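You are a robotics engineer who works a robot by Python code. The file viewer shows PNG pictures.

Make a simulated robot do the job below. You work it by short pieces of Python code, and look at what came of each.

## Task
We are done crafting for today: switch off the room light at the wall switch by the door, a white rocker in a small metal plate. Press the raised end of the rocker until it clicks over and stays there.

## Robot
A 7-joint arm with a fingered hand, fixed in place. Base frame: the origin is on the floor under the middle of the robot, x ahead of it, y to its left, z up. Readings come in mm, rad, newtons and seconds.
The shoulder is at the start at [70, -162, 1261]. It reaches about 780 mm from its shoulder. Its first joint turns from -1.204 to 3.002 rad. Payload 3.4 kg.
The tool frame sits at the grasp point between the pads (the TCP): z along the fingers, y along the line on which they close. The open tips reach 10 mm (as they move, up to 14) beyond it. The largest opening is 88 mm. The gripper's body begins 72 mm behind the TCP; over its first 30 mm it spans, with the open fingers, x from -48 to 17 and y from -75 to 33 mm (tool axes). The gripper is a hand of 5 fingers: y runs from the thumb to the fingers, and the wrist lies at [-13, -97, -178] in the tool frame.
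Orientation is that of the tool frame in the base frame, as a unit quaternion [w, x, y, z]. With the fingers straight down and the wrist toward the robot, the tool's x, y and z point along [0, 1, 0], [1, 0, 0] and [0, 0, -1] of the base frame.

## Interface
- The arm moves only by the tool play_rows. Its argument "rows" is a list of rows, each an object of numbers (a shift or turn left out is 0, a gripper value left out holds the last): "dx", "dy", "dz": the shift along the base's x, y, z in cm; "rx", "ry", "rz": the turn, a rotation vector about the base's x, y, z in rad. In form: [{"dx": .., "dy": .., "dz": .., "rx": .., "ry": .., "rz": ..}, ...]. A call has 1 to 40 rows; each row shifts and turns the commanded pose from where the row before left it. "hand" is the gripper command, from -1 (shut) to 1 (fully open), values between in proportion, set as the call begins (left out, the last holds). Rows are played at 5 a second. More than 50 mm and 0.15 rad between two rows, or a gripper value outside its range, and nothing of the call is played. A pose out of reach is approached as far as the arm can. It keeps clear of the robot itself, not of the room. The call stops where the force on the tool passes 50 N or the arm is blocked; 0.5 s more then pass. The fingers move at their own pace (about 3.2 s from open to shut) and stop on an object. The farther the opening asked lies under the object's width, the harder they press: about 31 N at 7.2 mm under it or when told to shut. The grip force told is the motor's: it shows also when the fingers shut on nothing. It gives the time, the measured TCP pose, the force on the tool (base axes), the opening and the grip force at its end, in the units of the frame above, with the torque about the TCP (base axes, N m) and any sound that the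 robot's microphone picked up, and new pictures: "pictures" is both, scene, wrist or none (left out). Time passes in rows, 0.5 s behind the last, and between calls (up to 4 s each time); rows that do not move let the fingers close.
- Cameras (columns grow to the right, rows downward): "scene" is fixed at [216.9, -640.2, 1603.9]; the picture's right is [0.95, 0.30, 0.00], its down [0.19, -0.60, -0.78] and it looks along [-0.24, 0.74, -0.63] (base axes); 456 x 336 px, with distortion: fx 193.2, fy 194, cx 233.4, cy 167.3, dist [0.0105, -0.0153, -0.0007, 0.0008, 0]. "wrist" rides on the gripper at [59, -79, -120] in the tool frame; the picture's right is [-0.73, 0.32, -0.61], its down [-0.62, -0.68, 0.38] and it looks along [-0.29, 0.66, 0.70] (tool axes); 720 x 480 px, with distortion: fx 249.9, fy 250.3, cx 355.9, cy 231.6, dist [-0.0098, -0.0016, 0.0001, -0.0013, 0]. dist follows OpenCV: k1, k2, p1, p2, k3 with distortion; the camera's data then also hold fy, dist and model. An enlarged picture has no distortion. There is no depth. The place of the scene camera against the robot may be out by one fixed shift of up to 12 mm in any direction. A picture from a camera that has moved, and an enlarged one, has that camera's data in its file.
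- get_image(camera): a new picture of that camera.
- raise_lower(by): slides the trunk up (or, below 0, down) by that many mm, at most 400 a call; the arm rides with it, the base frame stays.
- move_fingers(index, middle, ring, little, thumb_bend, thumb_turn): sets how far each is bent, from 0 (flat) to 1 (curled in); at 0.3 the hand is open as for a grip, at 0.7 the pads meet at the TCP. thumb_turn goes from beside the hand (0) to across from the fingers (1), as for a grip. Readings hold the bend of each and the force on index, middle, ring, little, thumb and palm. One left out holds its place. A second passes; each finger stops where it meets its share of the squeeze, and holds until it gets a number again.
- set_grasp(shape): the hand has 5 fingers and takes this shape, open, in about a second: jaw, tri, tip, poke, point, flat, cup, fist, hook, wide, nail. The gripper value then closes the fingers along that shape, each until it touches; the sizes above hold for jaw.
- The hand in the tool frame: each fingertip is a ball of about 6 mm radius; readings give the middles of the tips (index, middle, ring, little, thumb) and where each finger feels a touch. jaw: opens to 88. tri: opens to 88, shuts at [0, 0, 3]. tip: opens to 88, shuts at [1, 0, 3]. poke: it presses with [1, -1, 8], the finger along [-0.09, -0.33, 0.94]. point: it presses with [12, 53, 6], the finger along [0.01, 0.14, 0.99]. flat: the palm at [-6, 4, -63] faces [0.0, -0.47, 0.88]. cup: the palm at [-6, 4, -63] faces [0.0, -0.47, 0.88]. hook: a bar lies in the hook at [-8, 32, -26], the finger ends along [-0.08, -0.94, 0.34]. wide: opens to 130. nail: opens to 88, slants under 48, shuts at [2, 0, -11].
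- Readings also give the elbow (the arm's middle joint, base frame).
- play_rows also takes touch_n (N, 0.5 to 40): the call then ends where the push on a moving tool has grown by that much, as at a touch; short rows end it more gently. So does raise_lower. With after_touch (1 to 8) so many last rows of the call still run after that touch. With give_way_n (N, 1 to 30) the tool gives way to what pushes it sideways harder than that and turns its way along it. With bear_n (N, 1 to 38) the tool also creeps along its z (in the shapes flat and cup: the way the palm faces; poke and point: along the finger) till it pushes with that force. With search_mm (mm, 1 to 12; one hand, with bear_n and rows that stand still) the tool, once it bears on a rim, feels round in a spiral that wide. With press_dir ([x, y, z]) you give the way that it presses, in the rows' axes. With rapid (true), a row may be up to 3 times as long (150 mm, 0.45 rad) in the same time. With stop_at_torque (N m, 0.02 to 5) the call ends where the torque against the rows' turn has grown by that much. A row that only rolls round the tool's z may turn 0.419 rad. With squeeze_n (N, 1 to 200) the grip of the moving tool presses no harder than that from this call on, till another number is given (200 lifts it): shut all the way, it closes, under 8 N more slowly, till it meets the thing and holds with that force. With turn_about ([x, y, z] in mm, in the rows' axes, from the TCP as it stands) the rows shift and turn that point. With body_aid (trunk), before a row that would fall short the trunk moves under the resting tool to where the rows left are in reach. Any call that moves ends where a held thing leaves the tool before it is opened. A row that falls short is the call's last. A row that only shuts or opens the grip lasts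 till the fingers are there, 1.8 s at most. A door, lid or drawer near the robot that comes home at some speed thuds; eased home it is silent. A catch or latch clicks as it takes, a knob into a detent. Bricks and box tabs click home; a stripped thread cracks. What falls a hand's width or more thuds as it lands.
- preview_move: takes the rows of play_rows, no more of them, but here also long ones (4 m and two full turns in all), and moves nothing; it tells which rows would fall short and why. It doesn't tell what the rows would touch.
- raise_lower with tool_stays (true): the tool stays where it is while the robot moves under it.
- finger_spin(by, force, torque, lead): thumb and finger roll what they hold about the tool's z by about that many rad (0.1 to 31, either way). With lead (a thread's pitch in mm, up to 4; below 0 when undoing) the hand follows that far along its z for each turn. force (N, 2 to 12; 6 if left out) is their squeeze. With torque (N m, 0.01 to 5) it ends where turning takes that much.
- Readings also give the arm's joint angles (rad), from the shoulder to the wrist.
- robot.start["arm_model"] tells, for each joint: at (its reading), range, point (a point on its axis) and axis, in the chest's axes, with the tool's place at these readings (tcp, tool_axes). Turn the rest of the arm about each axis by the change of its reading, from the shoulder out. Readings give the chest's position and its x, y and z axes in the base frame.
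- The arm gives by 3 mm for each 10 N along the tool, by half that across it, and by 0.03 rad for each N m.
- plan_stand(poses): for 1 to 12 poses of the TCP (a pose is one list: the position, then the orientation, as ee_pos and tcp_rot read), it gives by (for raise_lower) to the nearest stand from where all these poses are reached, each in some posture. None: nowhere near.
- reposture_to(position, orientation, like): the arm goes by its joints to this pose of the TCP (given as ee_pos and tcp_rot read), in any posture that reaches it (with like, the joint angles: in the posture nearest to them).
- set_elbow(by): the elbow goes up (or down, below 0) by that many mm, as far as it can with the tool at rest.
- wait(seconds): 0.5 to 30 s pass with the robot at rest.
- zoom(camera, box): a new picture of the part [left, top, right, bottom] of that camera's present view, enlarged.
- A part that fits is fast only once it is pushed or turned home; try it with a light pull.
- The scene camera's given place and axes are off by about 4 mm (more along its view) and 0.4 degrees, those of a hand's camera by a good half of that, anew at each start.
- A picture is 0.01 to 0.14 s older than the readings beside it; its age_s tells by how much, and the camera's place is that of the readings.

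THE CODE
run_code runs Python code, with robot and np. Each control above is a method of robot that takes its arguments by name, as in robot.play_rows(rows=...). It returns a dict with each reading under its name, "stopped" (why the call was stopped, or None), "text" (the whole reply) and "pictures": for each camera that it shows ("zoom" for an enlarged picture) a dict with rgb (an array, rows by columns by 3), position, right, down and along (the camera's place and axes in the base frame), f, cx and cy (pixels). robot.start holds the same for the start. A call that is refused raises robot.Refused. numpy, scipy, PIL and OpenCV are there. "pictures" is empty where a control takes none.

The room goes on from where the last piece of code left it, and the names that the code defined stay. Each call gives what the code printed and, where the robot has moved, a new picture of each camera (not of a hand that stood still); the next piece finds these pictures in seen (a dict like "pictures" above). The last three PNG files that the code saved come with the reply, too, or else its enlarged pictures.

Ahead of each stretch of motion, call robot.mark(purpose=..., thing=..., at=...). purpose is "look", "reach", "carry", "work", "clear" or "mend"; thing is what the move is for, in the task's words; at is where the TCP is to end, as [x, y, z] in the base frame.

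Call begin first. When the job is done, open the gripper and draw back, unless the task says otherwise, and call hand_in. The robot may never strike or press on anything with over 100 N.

Request:
begin()

```text
The code runs in /workdir/runs/start0.
clock: 0.0
ee_pos: [272.0, 32.6, 1301.2]
tcp_rot: [-0.001, 0.707, 0.707, 0.001]
contact_force: [0.0, 0.0, -0.4]
wrist_torque: [-0.06, 0.02, 0.0]
opening: 87.9
finger_force: 0.1
shape: jaw
bend: [0.3, 0.3, 0.3, 0.3, 0.3, 0.97]
finger forces: [0.0, 0.0, 0.0, 0.1, 0.1, 0.0]
fingertips: [[5.1, 48.8, 1.7], [-8.3, 49.9, 3.0], [-23.1, 49.7, 0.4], [-35.8, 47.8, -16.2], [0.0, -50.0, 0.9]]
joint angles: [2.7, 0.33, -1.578, 2.241, 2.026, -1.41, 1.873]
elbow: [199.8, -236.9, 1534.5]
trunk travel left (down, up): [-748.0, 192.0]
chest position: [0.0, -1.6, 1261.7]
chest axes: [[1.0, 0.0, -0.0001], [0.0, 1.0, 0.001], [0.0001, -0.001, 1.0]]
at 0 s; pictures: scene, wrist
```

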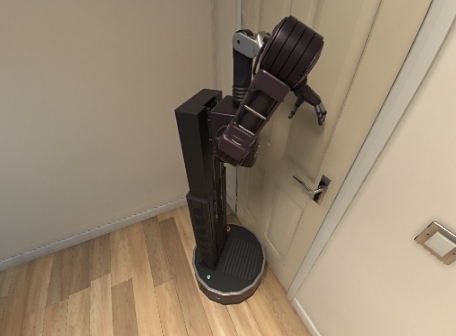

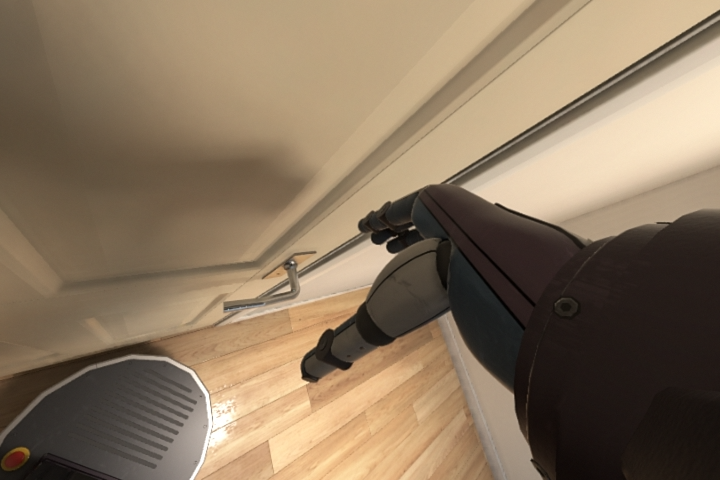

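```python
s=robot.start
for k,v in s.items():
    if k not in('pictures',): print(k, v)
for c,p in s['pictures'].items():
    print(c,{k:v for k,v in p.items() if k!='rgb'})
z=robot.zoom(camera='scene',box=[396,205,456,275])
print({k:v for k,v in z['pictures']['zoom'].items() if k!='rgb'}, z['pictures']['zoom']['rgb'].shape)
```

```text
stopped None
text clock: 0.0
ee_pos: [272.0, 32.6, 1301.2]
tcp_rot: [-0.001, 0.707, 0.707, 0.001]
contact_force: [0.0, 0.0, -0.4]
wrist_torque: [-0.06, 0.02, 0.0]
opening: 87.9
finger_force: 0.1
shape: jaw
bend: [0.3, 0.3, 0.3, 0.3, 0.3, 0.97]
finger forces: [0.0, 0.0, 0.0, 0.1, 0.1, 0.0]
fingertips: [[5.1, 48.8, 1.7], [-8.3, 49.9, 3.0], [-23.1, 49.7, 0.4], [-35.8, 47.8, -16.2], [0.0, -50.0, 0.9]]
joint angles: [2.7, 0.33, -1.578, 2.241, 2.026, -1.41, 1.873]
elbow: [199.8, -236.9, 1534.5]
trunk travel left (down, up): [-748.0, 192.0]
chest position: [0.0, -1.6, 1261.7]
chest axes: [[1.0, 0.0, -0.0001], [0.0, 1.0, 0.001], [0.0001, -0.001, 1.0]]
clock 0.0
ee_pos [272.0, 32.6, 1301.2]
tcp_rot [-0.001, 0.707, 0.707, 0.001]
contact_force [0.0, 0.0, -0.4]
wrist_torque [-0.06, 0.02, 0.0]
opening 87.9
finger_force 0.1
shape jaw
bend [0.3, 0.3, 0.3, 0.3, 0.3, 0.97]
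finger forces [0.0, 0.0, 0.0, 0.1, 0.1, 0.0]
fingertips [[5.1, 48.8, 1.7], [-8.3, 49.9, 3.0], [-23.1, 49.7, 0.4], [-35.8, 47.8, -16.2], [0.0, -50.0, 0.9]]
joint angles [2.7, 0.33, -1.578, 2.241, 2.026, -1.41, 1.873]
elbow [199.8, -236.9, 1534.5]
trunk travel left (down, up) [-748.0, 192.0]
chest position [0.0, -1.6, 1261.7]
chest axes [[1.0, 0.0, -0.0001], [0.0, 1.0, 0.001], [0.0001, -0.001, 1.0]]
arm_model {'at': [2.70002, 0.33022, -1.57743, 2.241, 2.02668, -1.40988, 1.87239], 'range': [[-1.15192, 2.96706], [-0.40143, 2.56563], [-2.56563, 2.56563], [0.03491, 2.51327], [-2.86234, 2.86234], [-1.41372, 1.41372], [-3.00197, 3.00197]], 'point': [[69.9, -93.9, 0.1], [69.9, -160.4, 0.2], [107.3, -190.4, 79.5], [198.9, -233.4, 272.7], [199.0, -145.1, 271.5], [174.5, 22.2, 217.5], [207.6, 22.2, 173.5]], 'axis': [[0.0, -1.0, 0.001], [0.9041, -0.0004, -0.4273], [0.4042, -0.3235, 0.8555], [-0.9032, 0.0067, 0.4293], [-0.1378, 0.9425, -0.3046], [0.7627, 0.2972, 0.5744], [0.6016, -0.0003, -0.7988]], 'slides': [False, False, False, False, False, False, False], 'tcp': [271.4, 34.8, 39.6], 'tool_axes': [[0.0001, 1.0, -0.0002], [1.0, -0.0001, -0.0002], [-0.0002, -0.0002, -1.0]]}
scene {'position': array([ 216.9, -640.2, 1603.9]), 'right': array([0.9531, 0.3027, 0.    ]), 'down': array([ 0.1904, -0.5997, -0.7772]), 'along': array([-0.2352,  0.7408, -0.6292]), 'f': 193.2, 'cx': 233.4, 'cy': 167.3, 'fy': 194.0, 'dist': array([ 0.0105, -0.0153, -0.0007,  0.0008,  0.    ]), 'model': 'radial', 'age_s': 0.098}
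wrist {'position': array([ 191.3,   91.1, 1422. ]), 'right': array([ 0.3244, -0.727 ,  0.6052]), 'down': array([-0.6819, -0.6232, -0.383 ]), 'along': array([ 0.6556, -0.2885, -0.6979]), 'f': 249.9, 'cx': 355.9, 'cy': 231.6, 'fy': 250.3, 'dist': array([-0.0098, -0.0016,  0.0001, -0.0013,  0.    ]), 'model': 'radial', 'age_s': 0.038}
{'position': array([ 216.9, -640.2, 1603.9]), 'right': array([0.9531, 0.3027, 0.    ]), 'down': array([ 0.1904, -0.5997, -0.7772]), 'along': array([-0.2352,  0.7408, -0.6292]), 'f': 887.2, 'cx': -669.2, 'cy': -173.0, 'age_s': 0.098} (334, 456, 3)
at 0 s; pictures: 002_zoom.png
```

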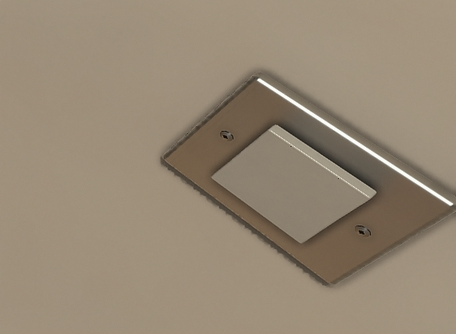

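```python
from PIL import Image
import cv2
def save(p,name,scale=1):
    im=Image.fromarray(np.asarray(p['rgb']).astype('uint8'))
    if scale!=1: im=im.resize((im.width*scale,im.height*scale),Image.BICUBIC)
    im.save(name)
S0=s['pictures']['scene']; W0=s['pictures']['wrist']
z1=robot.zoom(camera='scene',box=[408,215,456,270])['pictures']['zoom']
z2=robot.zoom(camera='scene',box=[240,230,360,336])['pictures']['zoom']
save(S0,'a.png',3); save(z1,'b.png',2); save(z2,'c.png',2)
for p in (z1,z2): print({k:v for k,v in p.items() if k!='rgb'},p['rgb'].shape)
```

```text
{'position': array([ 216.9, -640.2, 1603.9]), 'right': array([0.9531, 0.3027, 0.    ]), 'down': array([ 0.1904, -0.5997, -0.7772]), 'along': array([-0.2352,  0.7408, -0.6292]), 'f': 1124.3, 'cx': -943.6, 'cy': -277.7, 'age_s': 0.098} (334, 456, 3)
{'position': array([ 216.9, -640.2, 1603.9]), 'right': array([0.9531, 0.3027, 0.    ]), 'down': array([ 0.1904, -0.5997, -0.7772]), 'along': array([-0.2352,  0.7408, -0.6292]), 'f': 600.1, 'cx': 19.7, 'cy': -193.7, 'age_s': 0.098} (334, 456, 3)
at 0 s; pictures: a.png, b.png, c.png
```

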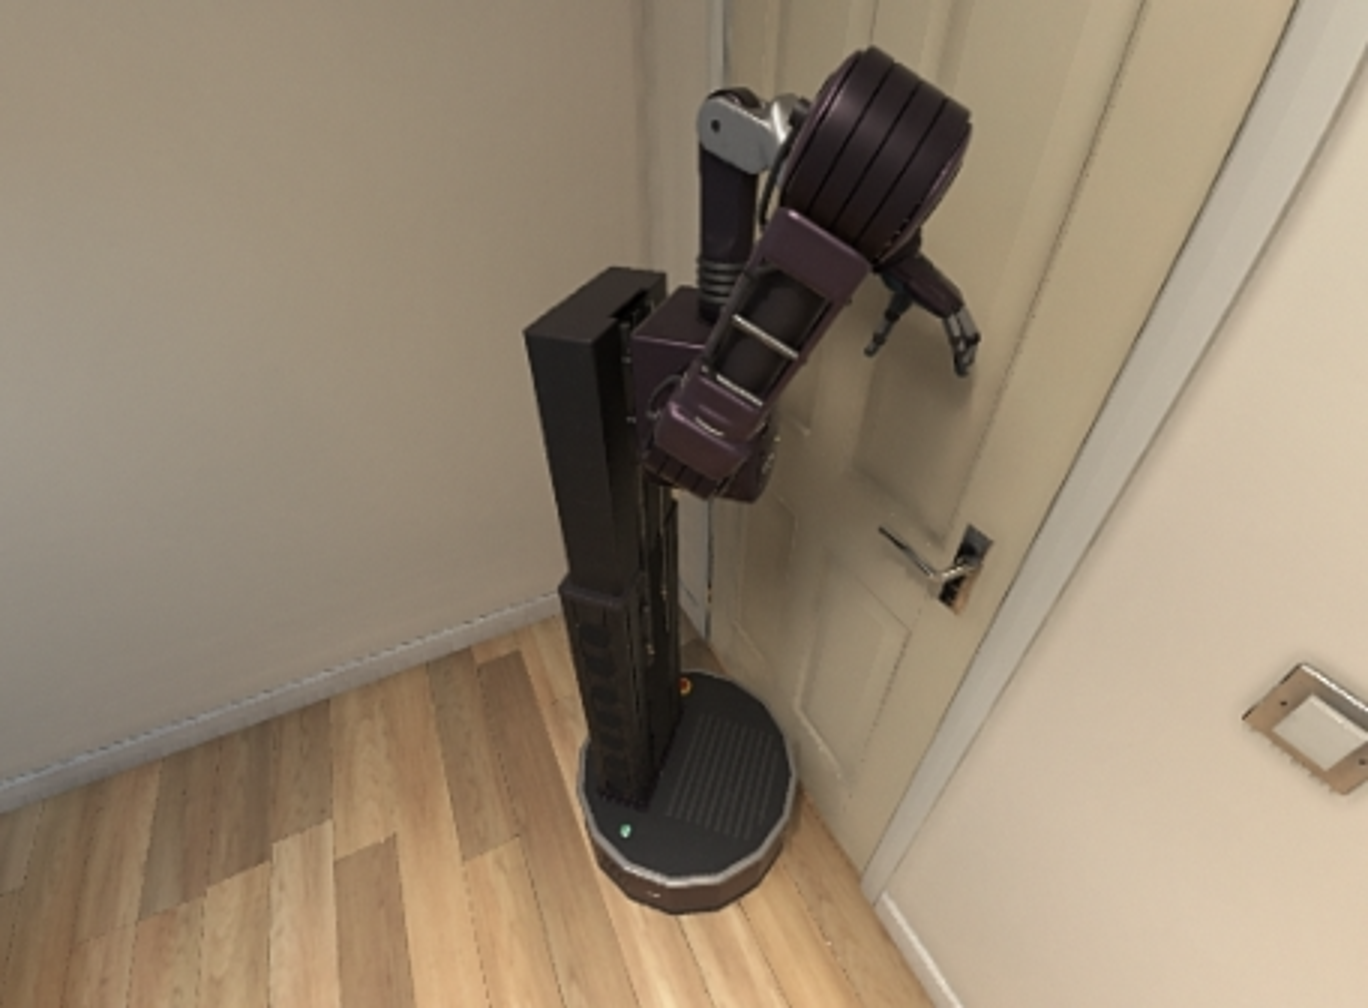

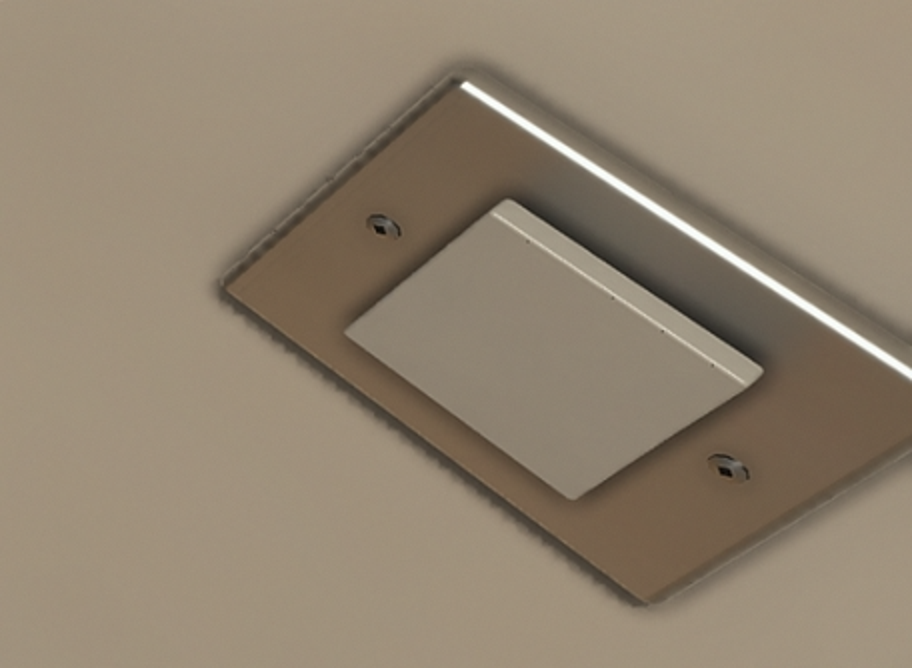

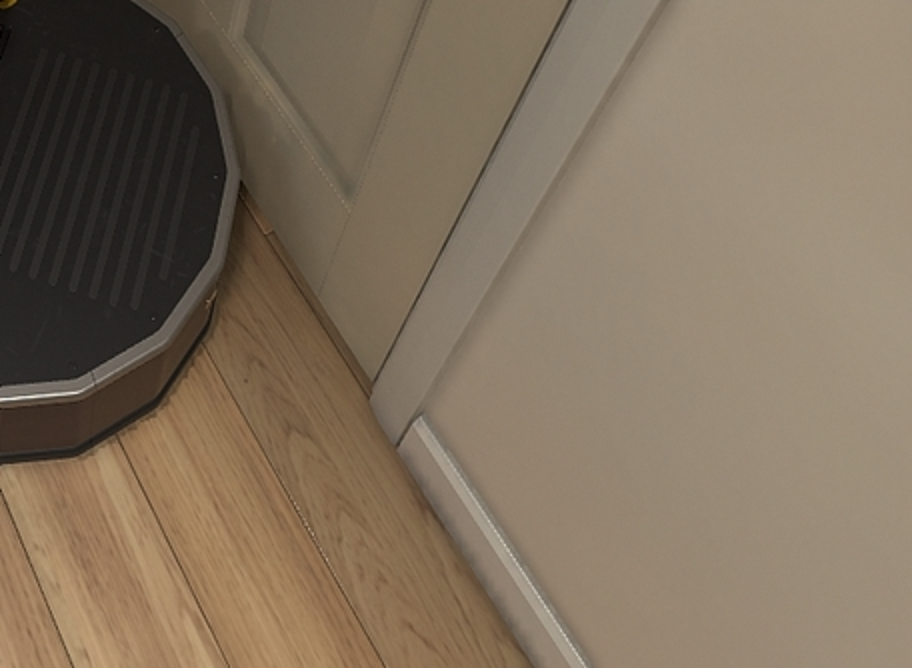

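```python
def ray(p,u,v):
    fy=p.get('fy',p['f'])
    if 'dist' in p and p['dist'] is not None:
        K=np.array([[p['f'],0,p['cx']],[0,fy,p['cy']],[0,0,1.]])
        x,y=cv2.undistortPoints(np.array([[[u,v]]],float),K,np.array(p['dist'],float))[0,0]
    else: x,y=(u-p['cx'])/p['f'],(v-p['cy'])/fy
    d=np.array(p['along'])+x*np.array(p['right'])+y*np.array(p['down'])
    return np.array(p['position'],float),d/np.linalg.norm(d)
def hit(p,u,v,n,c):
    o,d=ray(p,u,v); n=np.array(n,float); return o+d*(c-n@o)/(n@d)
def tri(rs):
    A=np.zeros((3,3));b=np.zeros(3)
    for o,d in rs:
        M=np.eye(3)-np.outer(d,d);A+=M;b+=M@o
    X=np.linalg.solve(A,b)
    return X,[np.linalg.norm(np.cross(X-o,d)) for o,d in rs]
np.set_printoptions(precision=3,suppress=True)
for u,v in [(398,448),(530,664),(371,402),(268,236),(366,394)]:
    print('floor',hit(z2,u/2,v/2,[0,0,1],0))
for u,v in [(0,810),(555,615)]:
    print('floor side',hit(S0,u/3,v/3,[0,0,1],0))
print('handle end',tri([ray(S0,881/3,529/3),ray(W0,224,307)]))
print('handle bend',tri([ray(S0,937/3,580/3),ray(W0,296,294)]))
for X in (430,440,450,460,470):
    print(X)
    for nm,(u,v) in dict(TL=(460,80),BL=(222,288),BR=(648,604),s1=(383,227),s2=(729,468),rTL=(492,213),rTR=(745,387),rBL=(344,332),rBR=(572,500),rTLb=(508,199),rTRb=(763,371)).items():
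        print('  ',nm,hit(z1,u/2,v/2,[1,0,0],X))
```

```text
floor [466.494 -72.995   0.   ]
floor [ 610.134 -224.934    0.   ]
floor [432.594 -35.43    0.   ]
floor [287.137 115.97    0.   ]
floor [426.176 -28.804   0.   ]
floor side [-1796.557  -594.786     0.   ]
floor side [-681.373  487.111   -0.   ]
handle end (array([ 282.662,   58.678, 1029.307]), [np.float64(4.9152514797119595), np.float64(4.915251479711829)])
handle bend (array([ 360.136,  -22.451, 1027.103]), [np.float64(2.545054881254763), np.float64(2.5450548812545755)])
430
   TL [ 430.    -407.763 1381.547]
   BL [ 430.    -406.797 1335.212]
   BR [ 430.    -464.531 1369.802]
   s1 [ 430.    -415.163 1362.24 ]
   s2 [ 430.    -458.237 1385.795]
   rTL [ 430.    -422.568 1376.446]
   rTR [ 430.    -452.951 1391.99 ]
   rBL [ 430.    -421.994 1350.046]
   rBR [ 430.    -452.333 1367.636]
   rTLb [ 430.    -422.525 1379.176]
   rTRb [ 430.    -452.691 1394.585]
440
   TL [ 440.    -396.856 1371.113]
   BL [ 440.    -395.844 1322.604]
   BR [ 440.    -456.288 1358.817]
   s1 [ 440.    -404.603 1350.899]
   s2 [ 440.    -449.698 1375.56 ]
   rTL [ 440.    -412.355 1365.773]
   rTR [ 440.    -444.164 1382.046]
   rBL [ 440.    -411.755 1338.134]
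   rBR [ 440.    -443.517 1356.549]
   rTLb [ 440.    -412.31  1368.631]
   rTRb [ 440.    -443.892 1384.763]
450
   TL [ 450.    -385.948 1360.679]
   BL [ 450.    -384.892 1309.995]
   BR [ 450.    -448.044 1347.832]
   s1 [ 450.    -394.043 1339.559]
   s2 [ 450.    -441.159 1365.325]
   rTL [ 450.    -402.143 1355.099]
   rTR [ 450.    -435.377 1372.102]
   rBL [ 450.    -401.515 1326.221]
   rBR [ 450.    -434.701 1345.462]
   rTLb [ 450.    -402.095 1358.086]
   rTRb [ 450.    -435.093 1374.94 ]
460
   TL [ 460.    -375.041 1350.244]
   BL [ 460.    -373.939 1297.387]
   BR [ 460.    -439.801 1336.846]
   s1 [ 460.    -383.483 1328.219]
   s2 [ 460.   -432.62 1355.09]
   rTL [ 460.    -391.93  1344.425]
   rTR [ 460.    -426.59  1362.158]
   rBL [ 460.    -391.276 1314.309]
   rBR [ 460.    -425.885 1334.375]
   rTLb [ 460.   -391.88 1347.54]
   rTRb [ 460.    -426.294 1365.118]
470
   TL [ 470.    -364.134 1339.81 ]
   BL [ 470.    -362.986 1284.778]
   BR [ 470.    -431.557 1325.861]
   s1 [ 470.    -372.923 1316.879]
   s2 [ 470.    -424.081 1344.855]
   rTL [ 470.    -381.717 1333.752]
   rTR [ 470.    -417.803 1352.214]
   rBL [ 470.    -381.036 1302.396]
   rBR [ 470.    -417.069 1323.288]
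   rTLb [ 470.    -381.666 1336.995]
   rTRb [ 470.    -417.495 1355.296]
at 0 s; pictures: none, as the robot has not moved
```

```python
P=np.array([hit(z2,u/2,v/2,[0,0,1],0) for u,v in [(398,448),(530,664),(371,402),(268,236)]])
t=P[1]-P[3]; t/=np.linalg.norm(t); n=np.array([-t[1],t[0],0]); print(t,n,P@n, np.degrees(np.arctan2(n[1],n[0])))
pts=dict(TL=(460,80),BL=(222,288),BR=(648,604),s1=(383,227),s2=(729,468),rTL=(492,213),rTR=(745,387),rBL=(344,332),rBR=(572,500),rTLb=(508,199),rTRb=(763,371))
for c in (285,295,305):
    print(c)
    for nm,(u,v) in pts.items():
        h=hit(z1,u/2,v/2,n,c);print('  ',nm,h,round(h@t,1))
# horizontal directions from the switch edges
for a,b in (('s1','s2'),('rTL','rTR'),('rBL','rBR'),('BL','BR')):
    A=hit(z1,pts[a][0]/2,pts[a][1]/2,[0,0,1],1100);B=hit(z1,pts[b][0]/2,pts[b][1]/2,[0,0,1],1100);d=B-A;print(a,b,d/np.linalg.norm(d))
save(W0,'a.png',2)
z3=robot.zoom(camera='scene',box=[270,60,350,135])['pictures']['zoom'];save(z3,'b.png',2)
z4=robot.zoom(camera='scene',box=[285,160,345,215])['pictures']['zoom'];save(z4,'c.png',2)
```

```text
[ 0.688 -0.726  0.   ] [0.726 0.688 0.   ] [288.43  288.199 289.658 288.199] 43.455010464804836
285
   TL [ 601.607 -220.585 1202.489] 573.9
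   BL [ 600.796 -219.729 1119.864] 572.7
   BR [ 656.125 -278.125 1121.397] 653.2
   s1 [ 607.933 -227.263 1160.459] 583.1
   s2 [ 649.33  -270.954 1161.313] 643.3
   rTL [ 614.476 -234.168 1179.544] 592.6
   rTR [ 643.784 -265.1   1179.401] 635.2
   rBL [ 613.962 -233.625 1130.903] 591.9
   rBR [ 643.145 -264.426 1131.322] 634.3
   rTLb [ 614.437 -234.127 1184.679] 592.6
   rTRb [ 643.515 -264.817 1184.862] 634.8
295
   TL [ 608.381 -213.196 1195.421] 573.2
   BL [ 607.556 -212.325 1111.34 ] 572.0
   BR [ 663.859 -271.749 1112.9  ] 653.9
   s1 [ 614.819 -219.991 1152.65 ] 582.6
   s2 [ 656.945 -264.452 1153.52 ] 643.8
   rTL [ 621.478 -227.018 1172.071] 592.2
   rTR [ 651.301 -258.495 1171.925] 635.6
   rBL [ 620.954 -226.466 1122.573] 591.5
   rBR [ 650.651 -257.809 1123.   ] 634.7
   rTLb [ 621.438 -226.976 1177.297] 592.2
   rTRb [ 651.028 -258.207 1177.483] 635.2
305
   TL [ 615.156 -205.806 1188.352] 572.5
   BL [ 614.316 -204.92  1102.817] 571.3
   BR [ 671.594 -265.373 1104.404] 654.6
   s1 [ 621.705 -212.719 1144.841] 582.0
   s2 [ 664.56  -257.95  1145.726] 644.3
   rTL [ 628.479 -219.868 1164.598] 591.9
   rTR [ 658.818 -251.89  1164.45 ] 636.0
   rBL [ 627.946 -219.306 1114.244] 591.1
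   rBR [ 658.157 -251.191 1114.678] 635.0
   rTLb [ 628.438 -219.825 1169.914] 591.8
   rTRb [ 658.54  -251.596 1170.104] 635.6
s1 s2 [ 0.701 -0.713  0.   ]
rTL rTR [ 0.685 -0.729  0.   ]
rBL rBR [ 0.696 -0.718  0.   ]
BL BR [ 0.704 -0.71   0.   ]
at 0 s; pictures: a.png, b.png, c.png
```

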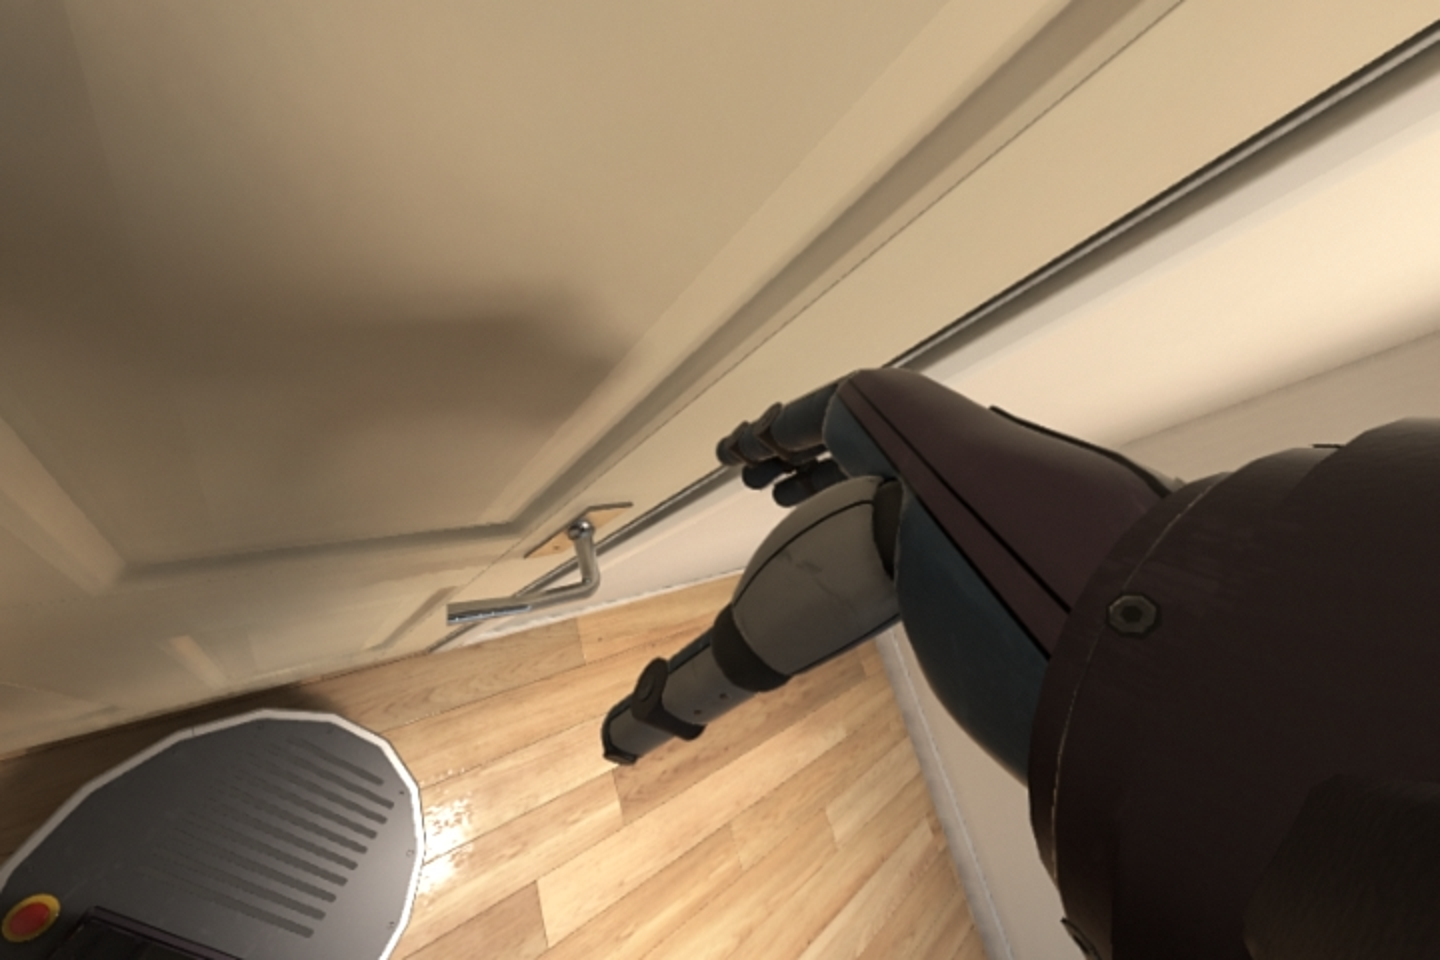

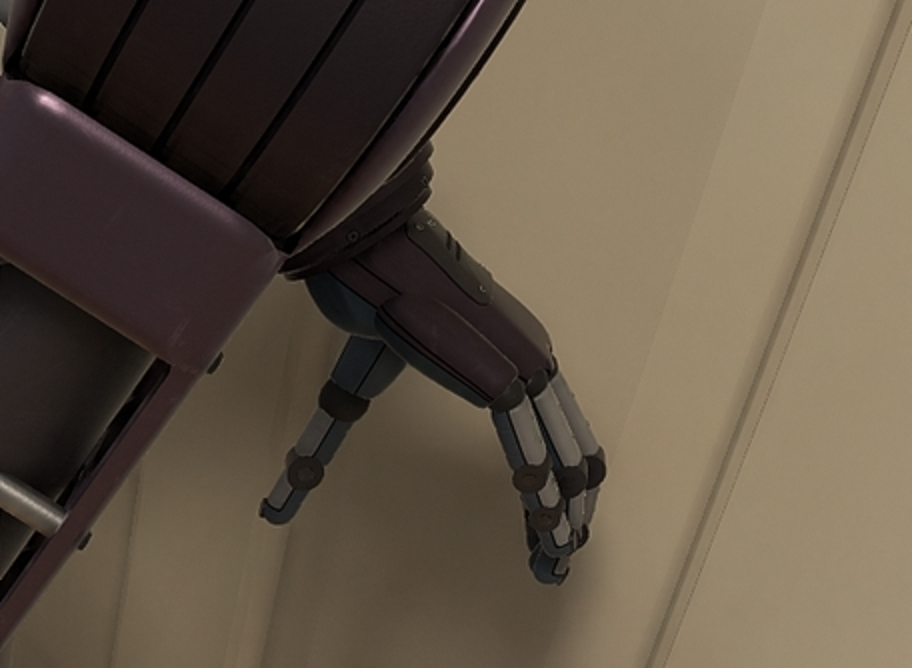

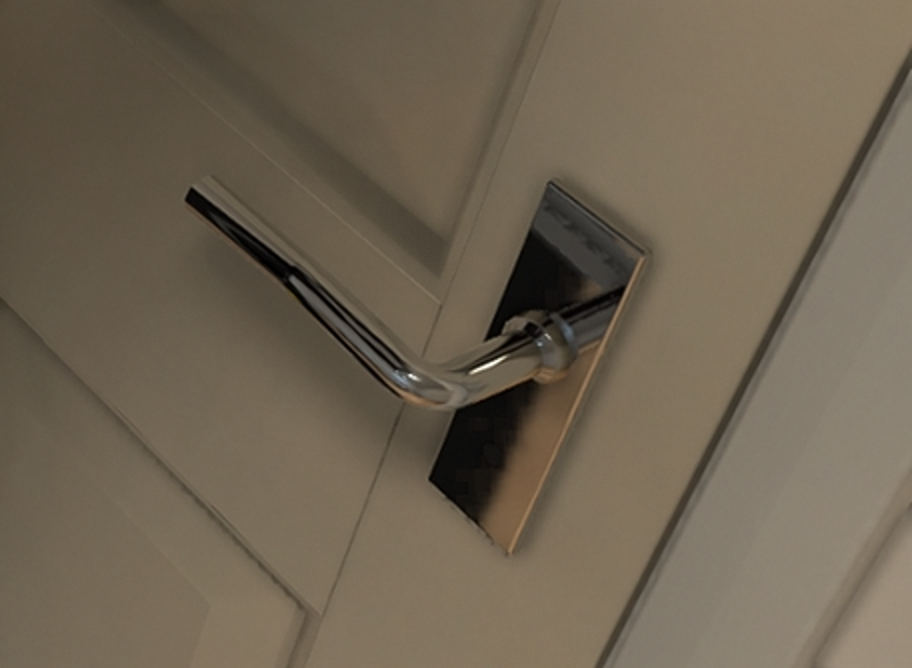

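```python
from scipy.spatial.transform import Rotation as Rot, Slerp
up=np.array([0,0,1.])
def q2R(q): return Rot.from_quat([q[1],q[2],q[3],q[0]])
def R2q(R): x,y,z,w=R.as_quat(); return [w,x,y,z]
def W(nn,tt,zz): return nn*n+tt*t+zz*up
def ntz(p): p=np.array(p,float); return np.array([p@n,p@t,p[2]])
def toolR(roll,lean=0):
    y=np.cos(roll)*t+np.sin(roll)*up; z=n; x=np.cross(y,z)
    return Rot.from_matrix(np.c_[x,y,z])*Rot.from_rotvec([-lean,0,0])
def mkrows(ps,Rs):
    rows=[]
    for i in range(1,len(ps)):
        d=(ps[i]-ps[i-1])/10; r=(Rs[i]*Rs[i-1].inv()).as_rotvec()
        rows.append(dict(dx=float(d[0]),dy=float(d[1]),dz=float(d[2]),rx=float(r[0]),ry=float(r[1]),rz=float(r[2])))
    return rows
def path(p0,R0,c1,c2,p1,R1,N):
    u=np.linspace(0,1,N+1); e=0.5*u+0.5*(3*u**2-2*u**3)
    ps=[(1-a)**3*p0+3*a*(1-a)**2*c1+3*a*a*(1-a)*c2+a**3*p1 for a in e]
    sl=Slerp([0,1],Rot.concatenate([R0,R1])); Rs=[sl(min(1,a)) for a in e]
    return ps,Rs
p0=np.array(s['ee_pos']);R0=q2R(s['tcp_rot']);print(ntz(p0))
for roll in (0,0.4,0.8,1.2):
    R1=toolR(roll,0.12)
    ps,Rs=path(p0,R0,W(130,280,1290),W(110,600,1170),W(205,613,1165),R1,22)
    rows=mkrows(ps+[W(300,613,1165)],Rs+[R1])
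    r=robot.preview_move(rows=rows)
    print(roll,(R1*R0.inv()).magnitude(),R1.apply([-0.09,-0.33,0.94])@n,r['text'])
print(r.keys())
```

```text
[ 219.871  163.413 1301.2  ]
0 1.7719233383426856 0.9727451461079778 would fall short: row 5, 6, 7, 8, 9, 10, 11, 12, 13, 14, 15, 16, 17, 18, 19, 20, 21, 22, 23 (row 5: joint 4 at its end (1 is at the shoulder); short by 22.0 mm and 0.07 rad; another posture of the arm reaches the last pose; with body_aid the robot looks for a place from which the rows are in reach)
fingertips at the last pose, as now bent (base frame): [[670.0, -276.0, 1170.0], [671.0, -276.0, 1156.0], [669.0, -278.0, 1142.0], [655.0, -286.0, 1129.0], [610.0, -197.0, 1165.0]]
0.4 1.6798063973247896 0.9727451461079777 would fall short: row 5, 6, 7, 8, 9, 10, 11, 12, 13, 14, 15, 16, 17, 18, 19, 20, 21, 22, 23 (row 5: joint 4 at its end (1 is at the shoulder); short by 28.0 mm and 0.087 rad; another posture of the arm reaches the last pose; with body_aid the robot looks for a place from which the rows are in reach)
fingertips at the last pose, as now bent (base frame): [[666.0, -272.0, 1188.0], [671.0, -276.0, 1176.0], [672.0, -282.0, 1163.0], [662.0, -293.0, 1149.0], [613.0, -200.0, 1145.0]]
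0.8 1.6571887668409178 0.9727451461079778 would fall short: row 1, 4, 5, 6, 7, 8, 9, 10, 11, 12, 13, 14, 15, 16, 17, 18, 19, 20, 21, 22, 23 (row 1: the arm would meet the robot's body; short by 10.0 mm and 0.035 rad; another posture of the arm reaches the last pose; with body_aid the robot looks for a place from which the rows are in reach)
fingertips at the last pose, as now bent (base frame): [[657.0, -262.0, 1203.0], [665.0, -270.0, 1194.0], [670.0, -279.0, 1184.0], [663.0, -294.0, 1172.0], [620.0, -208.0, 1129.0]]
1.2 1.7070168301235735 0.9727451461079778 would fall short: row 1, 4, 5, 6, 7, 8, 9, 10, 11, 12, 13, 14, 15, 16, 17, 18, 19, 20, 21, 22, 23 (row 1: the arm would meet the robot's body; short by 10.0 mm and 0.035 rad; another posture of the arm reaches the last pose; with body_aid the robot looks for a place from which the rows are in reach)
fingertips at the last pose, as now bent (base frame): [[645.0, -250.0, 1212.0], [655.0, -259.0, 1208.0], [662.0, -270.0, 1203.0], [658.0, -289.0, 1194.0], [632.0, -220.0, 1118.0]]
dict_keys(['stopped', 'text', 'would fall short', 'fingertips at the last pose, as now bent (base frame)', 'pictures'])
at 0 s; pictures: scene, wrist
```

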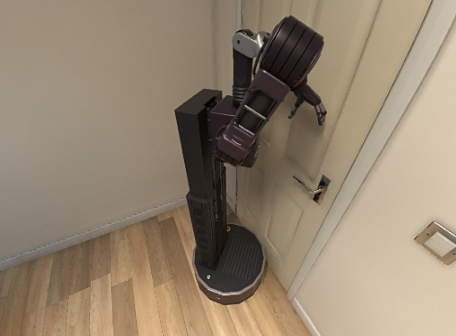

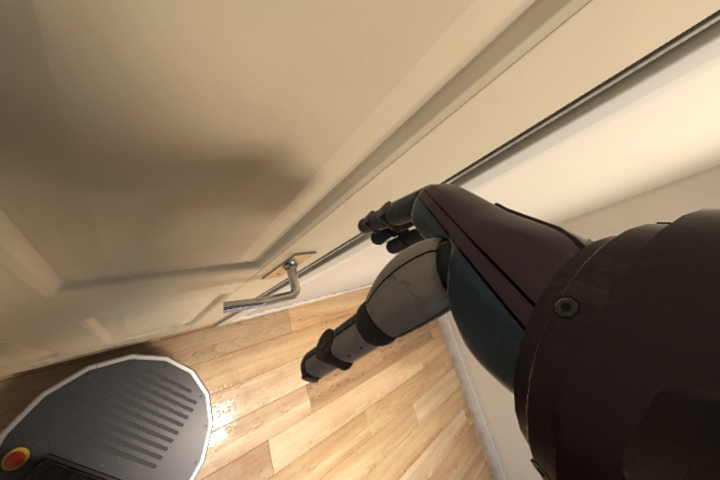

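```python
am=s['arm_model'];q0=np.array(am['at']);rng=np.array(am['range']);PT=np.array(am['point']);AX=np.array(am['axis']);chest=np.array(s['chest position'])
def fk(q,ch=None):
    ch=chest if ch is None else np.array(ch)
    R=np.eye(3);T=np.zeros(3);pts=[]
    for i in range(7):
        pts.append(R@PT[i]+T+ch)
        Ri=Rot.from_rotvec(AX[i]/np.linalg.norm(AX[i])*(q[i]-q0[i])).as_matrix()
        T=R@(PT[i]-Ri@PT[i])+T;R=R@Ri
    return R@np.array(am['tcp'])+T+ch,Rot.from_matrix(R@np.array(am['tool_axes']).T),np.array(pts)
from scipy.optimize import least_squares
def ik(p,Rt,qs,w=0.5):
    def f(q):
        a,b,_=fk(q);return np.r_[a-p,300*(b*Rt.inv()).as_rotvec(),w*(q-qs)]
    r=least_squares(f,np.clip(qs,rng[:,0]+1e-3,rng[:,1]-1e-3),bounds=(rng[:,0],rng[:,1]))
    return r.x,np.linalg.norm(r.fun[:6])
wr=np.array([-13,-97,-178.]);sh=PT[1]+chest
def arc(p0,R0,p1,R1,N,bulge=0):
    w0=p0+R0.apply(wr)-sh;w1=p1+R1.apply(wr)-sh
    u=np.linspace(0,1,N+1); e=0.5*u+0.5*(3*u**2-2*u**3)
    sl=Slerp([0,1],Rot.concatenate([R0,R1]));ps=[];Rs=[]
    l0,l1=np.linalg.norm(w0),np.linalg.norm(w1);om=np.arccos(w0@w1/l0/l1)
    for a in e:
        a=min(a,1)
        d=(np.sin((1-a)*om)*w0/l0+np.sin(a*om)*w1/l1)/np.sin(om)
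        w=sh+d*((1-a)*l0+a*l1)+4*a*(1-a)*np.array(bulge)
        Rs.append(sl(a));ps.append(w-Rs[-1].apply(wr))
    return ps,Rs
for roll in (0,0.5):
    R1=toolR(roll,0.12)
    ps,Rs=arc(p0,R0,W(205,613,1165),R1,22,W(-70,50,20))
    q=q0.copy()
    for p,R in list(zip(ps,Rs))+[(W(295,613,1165),R1)]:
        q,e=ik(p,R,q);print(ntz(p).round(),q.round(2),round(e,1),ntz(fk(q)[2][3]).round())
    r=robot.preview_move(rows=mkrows(ps+[W(300,613,1165)],Rs+[R1]));print(roll,r['text'])
```

```text
[ 220.  163. 1301.] [ 2.7   0.33 -1.58  2.24  2.02 -1.41  1.87] 0.0 [ -18.  308. 1534.]
[ 225.  180. 1304.] [ 2.68  0.38 -1.6   2.25  1.98 -1.4   1.87] 0.0 [ -26.  321. 1528.]
[ 232.  200. 1308.] [ 2.66  0.44 -1.64  2.26  1.92 -1.38  1.87] 0.0 [ -35.  336. 1520.]
[ 240.  223. 1311.] [ 2.64  0.51 -1.67  2.27  1.84 -1.37  1.87] 0.0 [ -46.  352. 1510.]
[ 248.  249. 1314.] [ 2.61  0.58 -1.71  2.27  1.76 -1.34  1.87] 0.0 [ -57.  369. 1497.]
[ 256.  278. 1316.] [ 2.58  0.65 -1.75  2.27  1.67 -1.31  1.87] 0.0 [ -69.  385. 1481.]
[ 264.  309. 1317.] [ 2.54  0.73 -1.79  2.26  1.57 -1.28  1.87] 0.0 [ -82.  401. 1463.]
[ 271.  341. 1316.] [ 2.49  0.81 -1.82  2.25  1.47 -1.23  1.87] 0.0 [ -94.  414. 1444.]
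[ 278.  374. 1314.] [ 2.44  0.88 -1.85  2.23  1.36 -1.17  1.89] 0.0 [-106.  426. 1424.]
[ 282.  407. 1310.] [ 2.39  0.95 -1.88  2.2   1.26 -1.1   1.91] 0.0 [-117.  436. 1403.]
[ 285.  439. 1304.] [ 2.33  1.01 -1.9   2.17  1.15 -1.02  1.94] 0.0 [-128.  443. 1383.]
[ 286.  470. 1297.] [ 2.26  1.07 -1.91  2.14  1.04 -0.94  1.99] 0.0 [-138.  448. 1364.]
[ 285.  498. 1287.] [ 2.19  1.13 -1.91  2.11  0.93 -0.86  2.07] 0.0 [-148.  451. 1345.]
[ 281.  524. 1276.] [ 2.11  1.17 -1.91  2.08  0.8  -0.77  2.17] 0.0 [-156.  453. 1328.]
[ 276.  547. 1264.] [ 2.02  1.22 -1.89  2.05  0.66 -0.7   2.29] 0.0 [-164.  454. 1312.]
[ 268.  566. 1251.] [ 1.92  1.25 -1.86  2.03  0.5  -0.64  2.45] 0.0 [-171.  453. 1296.]
[ 260.  582. 1237.] [ 1.81  1.29 -1.82  2.01  0.32 -0.6   2.63] 0.0 [-178.  452. 1282.]
[ 250.  594. 1223.] [ 1.7   1.31 -1.77  2.    0.13 -0.57  2.83] 0.0 [-184.  450. 1270.]
[ 240.  603. 1209.] [ 1.53  1.33 -1.66  1.99 -0.05 -0.57  3.  ] 0.0 [-190.  448. 1256.]
[ 230.  608. 1196.] [ 1.03  1.33 -1.16  1.98 -0.11 -0.57  3.  ] 0.0 [-197.  441. 1221.]
[ 221.  612. 1184.] [ 0.65  1.29 -0.78  1.98 -0.17 -0.57  3.  ] 0.0 [-203.  432. 1191.]
[ 212.  613. 1174.] [ 0.42  1.23 -0.54  1.98 -0.22 -0.56  3.  ] 0.0 [-206.  422. 1165.]
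[ 205.  613. 1165.] [ 0.28  1.17 -0.4   1.98 -0.27 -0.55  3.  ] 0.0 [-209.  412. 1144.]
[ 295.  613. 1165.] [ 0.62  0.9  -0.63  1.82 -0.19 -0.64  2.77] 0.0 [-120.  429. 1109.]
0 every row is in reach
fingertips at the last pose, as now bent (base frame): [[669.0, -276.0, 1170.0], [671.0, -276.0, 1156.0], [668.0, -278.0, 1142.0], [654.0, -286.0, 1129.0], [610.0, -197.0, 1165.0]]
[ 220.  163. 1301.] [ 2.7   0.33 -1.58  2.24  2.02 -1.41  1.87] 0.0 [ -18.  308. 1534.]
[ 228.  181. 1305.] [ 2.68  0.38 -1.61  2.25  1.96 -1.4   1.86] 0.0 [ -24.  321. 1528.]
[ 238.  202. 1309.] [ 2.66  0.43 -1.64  2.26  1.89 -1.38  1.85] 0.0 [ -32.  335. 1520.]
[ 249.  226. 1313.] [ 2.63  0.49 -1.68  2.26  1.8  -1.36  1.83] 0.0 [ -41.  351. 1510.]
[ 261.  254. 1317.] [ 2.6   0.56 -1.72  2.25  1.7  -1.33  1.82] 0.0 [ -50.  368. 1497.]
[ 273.  284. 1319.] [ 2.56  0.63 -1.76  2.25  1.58 -1.29  1.81] 0.0 [ -60.  385. 1481.]
[ 285.  317. 1321.] [ 2.51  0.7  -1.8   2.23  1.46 -1.24  1.79] 0.0 [ -70.  401. 1464.]
[ 296.  351. 1321.] [ 2.46  0.77 -1.83  2.21  1.34 -1.18  1.79] 0.0 [ -80.  416. 1444.]
[ 305.  385. 1319.] [ 2.39  0.84 -1.86  2.18  1.21 -1.1   1.79] 0.0 [ -90.  429. 1423.]
[ 312.  420. 1315.] [ 2.33  0.9  -1.88  2.15  1.07 -1.01  1.81] 0.0 [ -99.  440. 1401.]
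[ 317.  453. 1309.] [ 2.25  0.97 -1.89  2.11  0.94 -0.92  1.85] 0.0 [-109.  449. 1379.]
[ 319.  485. 1301.] [ 2.16  1.02 -1.89  2.07  0.79 -0.82  1.91] 0.0 [-118.  455. 1357.]
[ 317.  514. 1291.] [ 2.06  1.08 -1.87  2.03  0.62 -0.72  2.01] 0.0 [-126.  460. 1335.]
[ 313.  540. 1279.] [ 1.93  1.12 -1.82  1.99  0.44 -0.64  2.13] 0.0 [-134.  463. 1312.]
[ 306.  563. 1266.] [ 1.79  1.16 -1.74  1.95  0.22 -0.57  2.3 ] 0.0 [-142.  464. 1289.]
[ 296.  581. 1252.] [ 1.62  1.2  -1.64  1.92 -0.02 -0.52  2.5 ] 0.0 [-151.  463. 1267.]
[ 284.  595. 1238.] [ 1.45  1.22 -1.52  1.89 -0.29 -0.49  2.74] 0.0 [-158.  460. 1247.]
[ 270.  606. 1223.] [ 1.3   1.24 -1.43  1.86 -0.56 -0.5   2.99] 0.0 [-166.  456. 1231.]
[ 256.  612. 1209.] [ 0.83  1.2  -0.94  1.84 -0.68 -0.45  3.  ] 0.0 [-174.  444. 1186.]
[ 242.  615. 1196.] [ 0.5   1.11 -0.56  1.83 -0.8  -0.38  3.  ] 0.0 [-178.  426. 1141.]
[ 228.  616. 1184.] [ 0.31  0.98 -0.31  1.82 -0.9  -0.29  3.  ] 0.0 [-176.  404. 1100.]
[ 216.  615. 1174.] [ 0.2   0.85 -0.12  1.81 -1.   -0.19  3.  ] 0.0 [-169.  379. 1065.]
[ 205.  613. 1165.] [ 0.13  0.72  0.01  1.8  -1.07 -0.09  3.  ] 0.0 [-158.  355. 1036.]
[ 295.  613. 1165.] [ 0.41  0.62 -0.26  1.64 -1.04 -0.2   2.87] 0.0 [ -86.  379. 1038.]
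0.5 every row is in reach
fingertips at the last pose, as now bent (base frame): [[664.0, -270.0, 1193.0], [670.0, -275.0, 1181.0], [672.0, -281.0, 1169.0], [663.0, -294.0, 1155.0], [614.0, -201.0, 1141.0]]
at 0 s; pictures: scene, wrist
```

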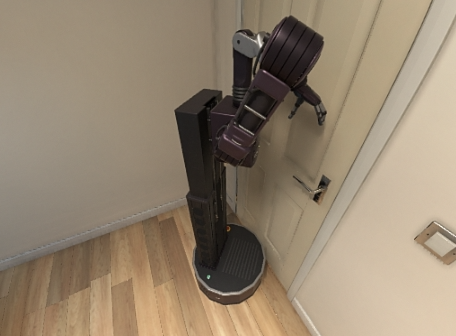

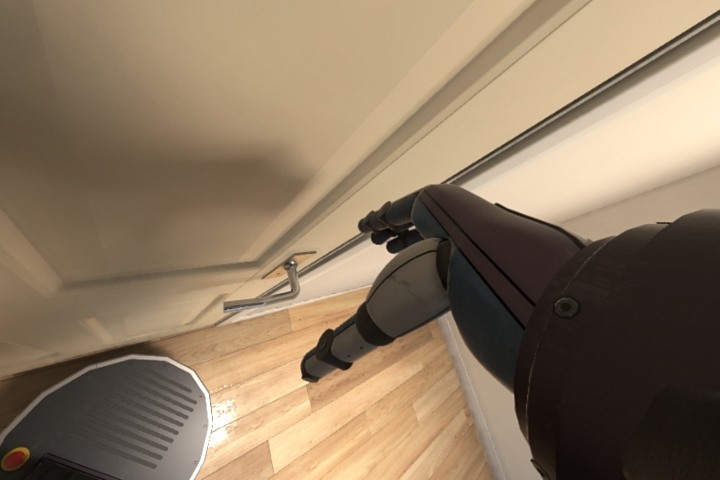

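```python
def path2(p0,R0,c1,c2,p1,R1,N,pw=1.0):
    u=np.linspace(0,1,N+1); e=0.4*u+0.6*(3*u**2-2*u**3); e=np.clip(e,0,1)
    ps=[(1-a)**3*p0+3*a*(1-a)**2*c1+3*a*a*(1-a)*c2+a**3*p1 for a in e]
    sl=Slerp([0,1],Rot.concatenate([R0,R1])); Rs=[sl(a**pw) for a in e]
    return ps,Rs
for roll,lean in ((0,0.08),(-0.3,0.08),(-0.6,0.08)):
    R1=toolR(roll,lean)
    ps,Rs=path2(p0,R0,W(195,400,1305),W(170,613,1230),W(220,613,1165),R1,22,1.4)
    q=q0.copy()
    for i,(p,R) in enumerate(list(zip(ps,Rs))+[(W(295,613,1165),R1)]):
        q,e=ik(p,R,q)
        if i%2==0 or i==23: print(ntz(p).round(),q.round(2),round(e,1),ntz(fk(q)[2][3]).round())
    r=robot.preview_move(rows=mkrows(ps+[W(300,613,1165)],Rs+[R1]));print(roll,r['text'])
```

```text
[ 220.  163. 1301.] [ 2.7   0.33 -1.58  2.24  2.02 -1.41  1.87] 0.0 [ -18.  308. 1534.]
[ 216.  199. 1301.] [ 2.67  0.45 -1.62  2.29  1.96 -1.41  1.82] 0.0 [ -38.  337. 1519.]
[ 211.  251. 1299.] [ 2.62  0.63 -1.68  2.34  1.85 -1.4   1.76] 0.0 [ -72.  375. 1491.]
[ 204.  313. 1293.] [ 2.56  0.86 -1.76  2.37  1.7  -1.37  1.67] 0.0 [-117.  410. 1445.]
[ 198.  381. 1283.] [ 2.48  1.1  -1.83  2.36  1.52 -1.29  1.57] 0.0 [-163.  430. 1388.]
[ 193.  446. 1268.] [ 2.38  1.3  -1.89  2.3   1.36 -1.13  1.5 ] 0.0 [-201.  432. 1335.]
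[ 191.  505. 1249.] [ 2.28  1.43 -1.95  2.21  1.22 -0.89  1.52] 0.0 [-225.  426. 1299.]
[ 192.  552. 1229.] [ 2.16  1.49 -2.02  2.11  1.02 -0.61  1.72] 0.0 [-235.  421. 1280.]
[ 197.  584. 1208.] [ 1.97  1.48 -2.01  2.04  0.55 -0.4   2.26] 0.0 [-232.  424. 1271.]
[ 205.  603. 1190.] [ 1.59  1.45 -1.77  1.99 -0.11 -0.41  3.  ] 0.0 [-221.  431. 1258.]
[ 213.  611. 1175.] [ 0.56  1.31 -0.7   1.96 -0.19 -0.47  3.  ] 0.0 [-211.  427. 1191.]
[ 220.  613. 1165.] [ 0.38  1.16 -0.49  1.94 -0.26 -0.5   3.  ] 0.0 [-198.  418. 1145.]
[ 295.  613. 1165.] [ 0.65  0.94 -0.67  1.8  -0.19 -0.58  2.81] 0.0 [-126.  433. 1119.]
0 every row is in reach
fingertips at the last pose, as now bent (base frame): [[671.0, -274.0, 1170.0], [673.0, -275.0, 1156.0], [670.0, -276.0, 1142.0], [656.0, -285.0, 1129.0], [608.0, -198.0, 1165.0]]
[ 220.  163. 1301.] [ 2.7   0.33 -1.58  2.24  2.02 -1.41  1.87] 0.0 [ -18.  308. 1534.]
[ 216.  199. 1301.] [ 2.66  0.45 -1.62  2.29  1.96 -1.41  1.82] 0.0 [ -38.  337. 1519.]
[ 211.  251. 1299.] [ 2.62  0.63 -1.68  2.33  1.86 -1.41  1.76] 0.0 [ -72.  375. 1491.]
[ 204.  313. 1293.] [ 2.56  0.85 -1.76  2.35  1.72 -1.38  1.68] 0.0 [-115.  410. 1446.]
[ 198.  381. 1283.] [ 2.48  1.08 -1.83  2.33  1.57 -1.31  1.59] 0.0 [-160.  430. 1391.]
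[ 193.  446. 1268.] [ 2.39  1.27 -1.89  2.25  1.44 -1.17  1.54] 0.0 [-195.  434. 1342.]
[ 191.  505. 1249.] [ 2.29  1.39 -1.94  2.16  1.33 -0.96  1.57] 0.0 [-217.  429. 1308.]
[ 192.  552. 1229.] [ 2.19  1.45 -2.    2.07  1.2  -0.72  1.73] 0.0 [-227.  426. 1289.]
[ 197.  584. 1208.] [ 2.06  1.46 -2.03  2.01  0.95 -0.51  2.1 ] 0.0 [-227.  427. 1279.]
[ 205.  603. 1190.] [ 1.84  1.43 -1.95  1.98  0.48 -0.42  2.7 ] 0.0 [-219.  432. 1270.]
[ 213.  611. 1175.] [ 1.11  1.39 -1.25  1.97  0.21 -0.49  3.  ] 0.0 [-211.  436. 1234.]
[ 220.  613. 1165.] [ 0.61  1.27 -0.71  1.98  0.16 -0.57  3.  ] 0.0 [-202.  431. 1186.]
[ 295.  613. 1165.] [ 0.82  1.02 -0.82  1.84  0.2  -0.69  2.84] 0.0 [-129.  448. 1153.]
-0.3 every row is in reach
fingertips at the last pose, as now bent (base frame): [[671.0, -274.0, 1155.0], [669.0, -271.0, 1141.0], [664.0, -270.0, 1128.0], [648.0, -276.0, 1117.0], [610.0, -200.0, 1180.0]]
[ 220.  163. 1301.] [ 2.7   0.33 -1.58  2.24  2.02 -1.41  1.87] 0.0 [ -18.  308. 1534.]
[ 216.  199. 1301.] [ 2.66  0.45 -1.62  2.28  1.97 -1.41  1.82] 0.0 [ -38.  337. 1519.]
[ 211.  251. 1299.] [ 2.62  0.63 -1.69  2.32  1.87 -1.41  1.76] 0.0 [ -71.  375. 1491.]
[ 204.  313. 1293.] [ 2.55  0.85 -1.76  2.33  1.75 -1.39  1.69] 0.0 [-113.  409. 1446.]
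[ 198.  381. 1283.] [ 2.48  1.06 -1.83  2.29  1.62 -1.33  1.61] 0.0 [-155.  430. 1395.]
[ 193.  446. 1268.] [ 2.39  1.24 -1.89  2.2   1.52 -1.21  1.57] 0.0 [-188.  435. 1349.]
[ 191.  505. 1249.] [ 2.3   1.35 -1.94  2.1   1.45 -1.03  1.61] 0.0 [-208.  433. 1317.]
[ 192.  552. 1229.] [ 2.21  1.4  -1.99  2.    1.39 -0.83  1.75] 0.0 [-217.  431. 1298.]
[ 197.  584. 1208.] [ 2.11  1.42 -2.03  1.95  1.27 -0.63  2.01] 0.0 [-218.  432. 1288.]
[ 205.  603. 1190.] [ 1.98  1.41 -2.03  1.93  1.02 -0.49  2.43] 0.0 [-213.  435. 1281.]
[ 213.  611. 1175.] [ 1.82  1.38 -1.95  1.94  0.68 -0.46  2.92] 0.0 [-206.  440. 1272.]
[ 220.  613. 1165.] [ 1.08  1.35 -1.17  1.95  0.59 -0.56  3.  ] 0.0 [-201.  440. 1229.]
[ 295.  613. 1165.] [ 1.16  1.11 -1.18  1.81  0.55 -0.69  2.98] 0.0 [-132.  463. 1207.]
-0.6 every row is in reach
fingertips at the last pose, as now bent (base frame): [[667.0, -270.0, 1141.0], [663.0, -265.0, 1129.0], [655.0, -261.0, 1118.0], [637.0, -264.0, 1109.0], [614.0, -204.0, 1193.0]]
at 0 s; pictures: scene, wrist
```

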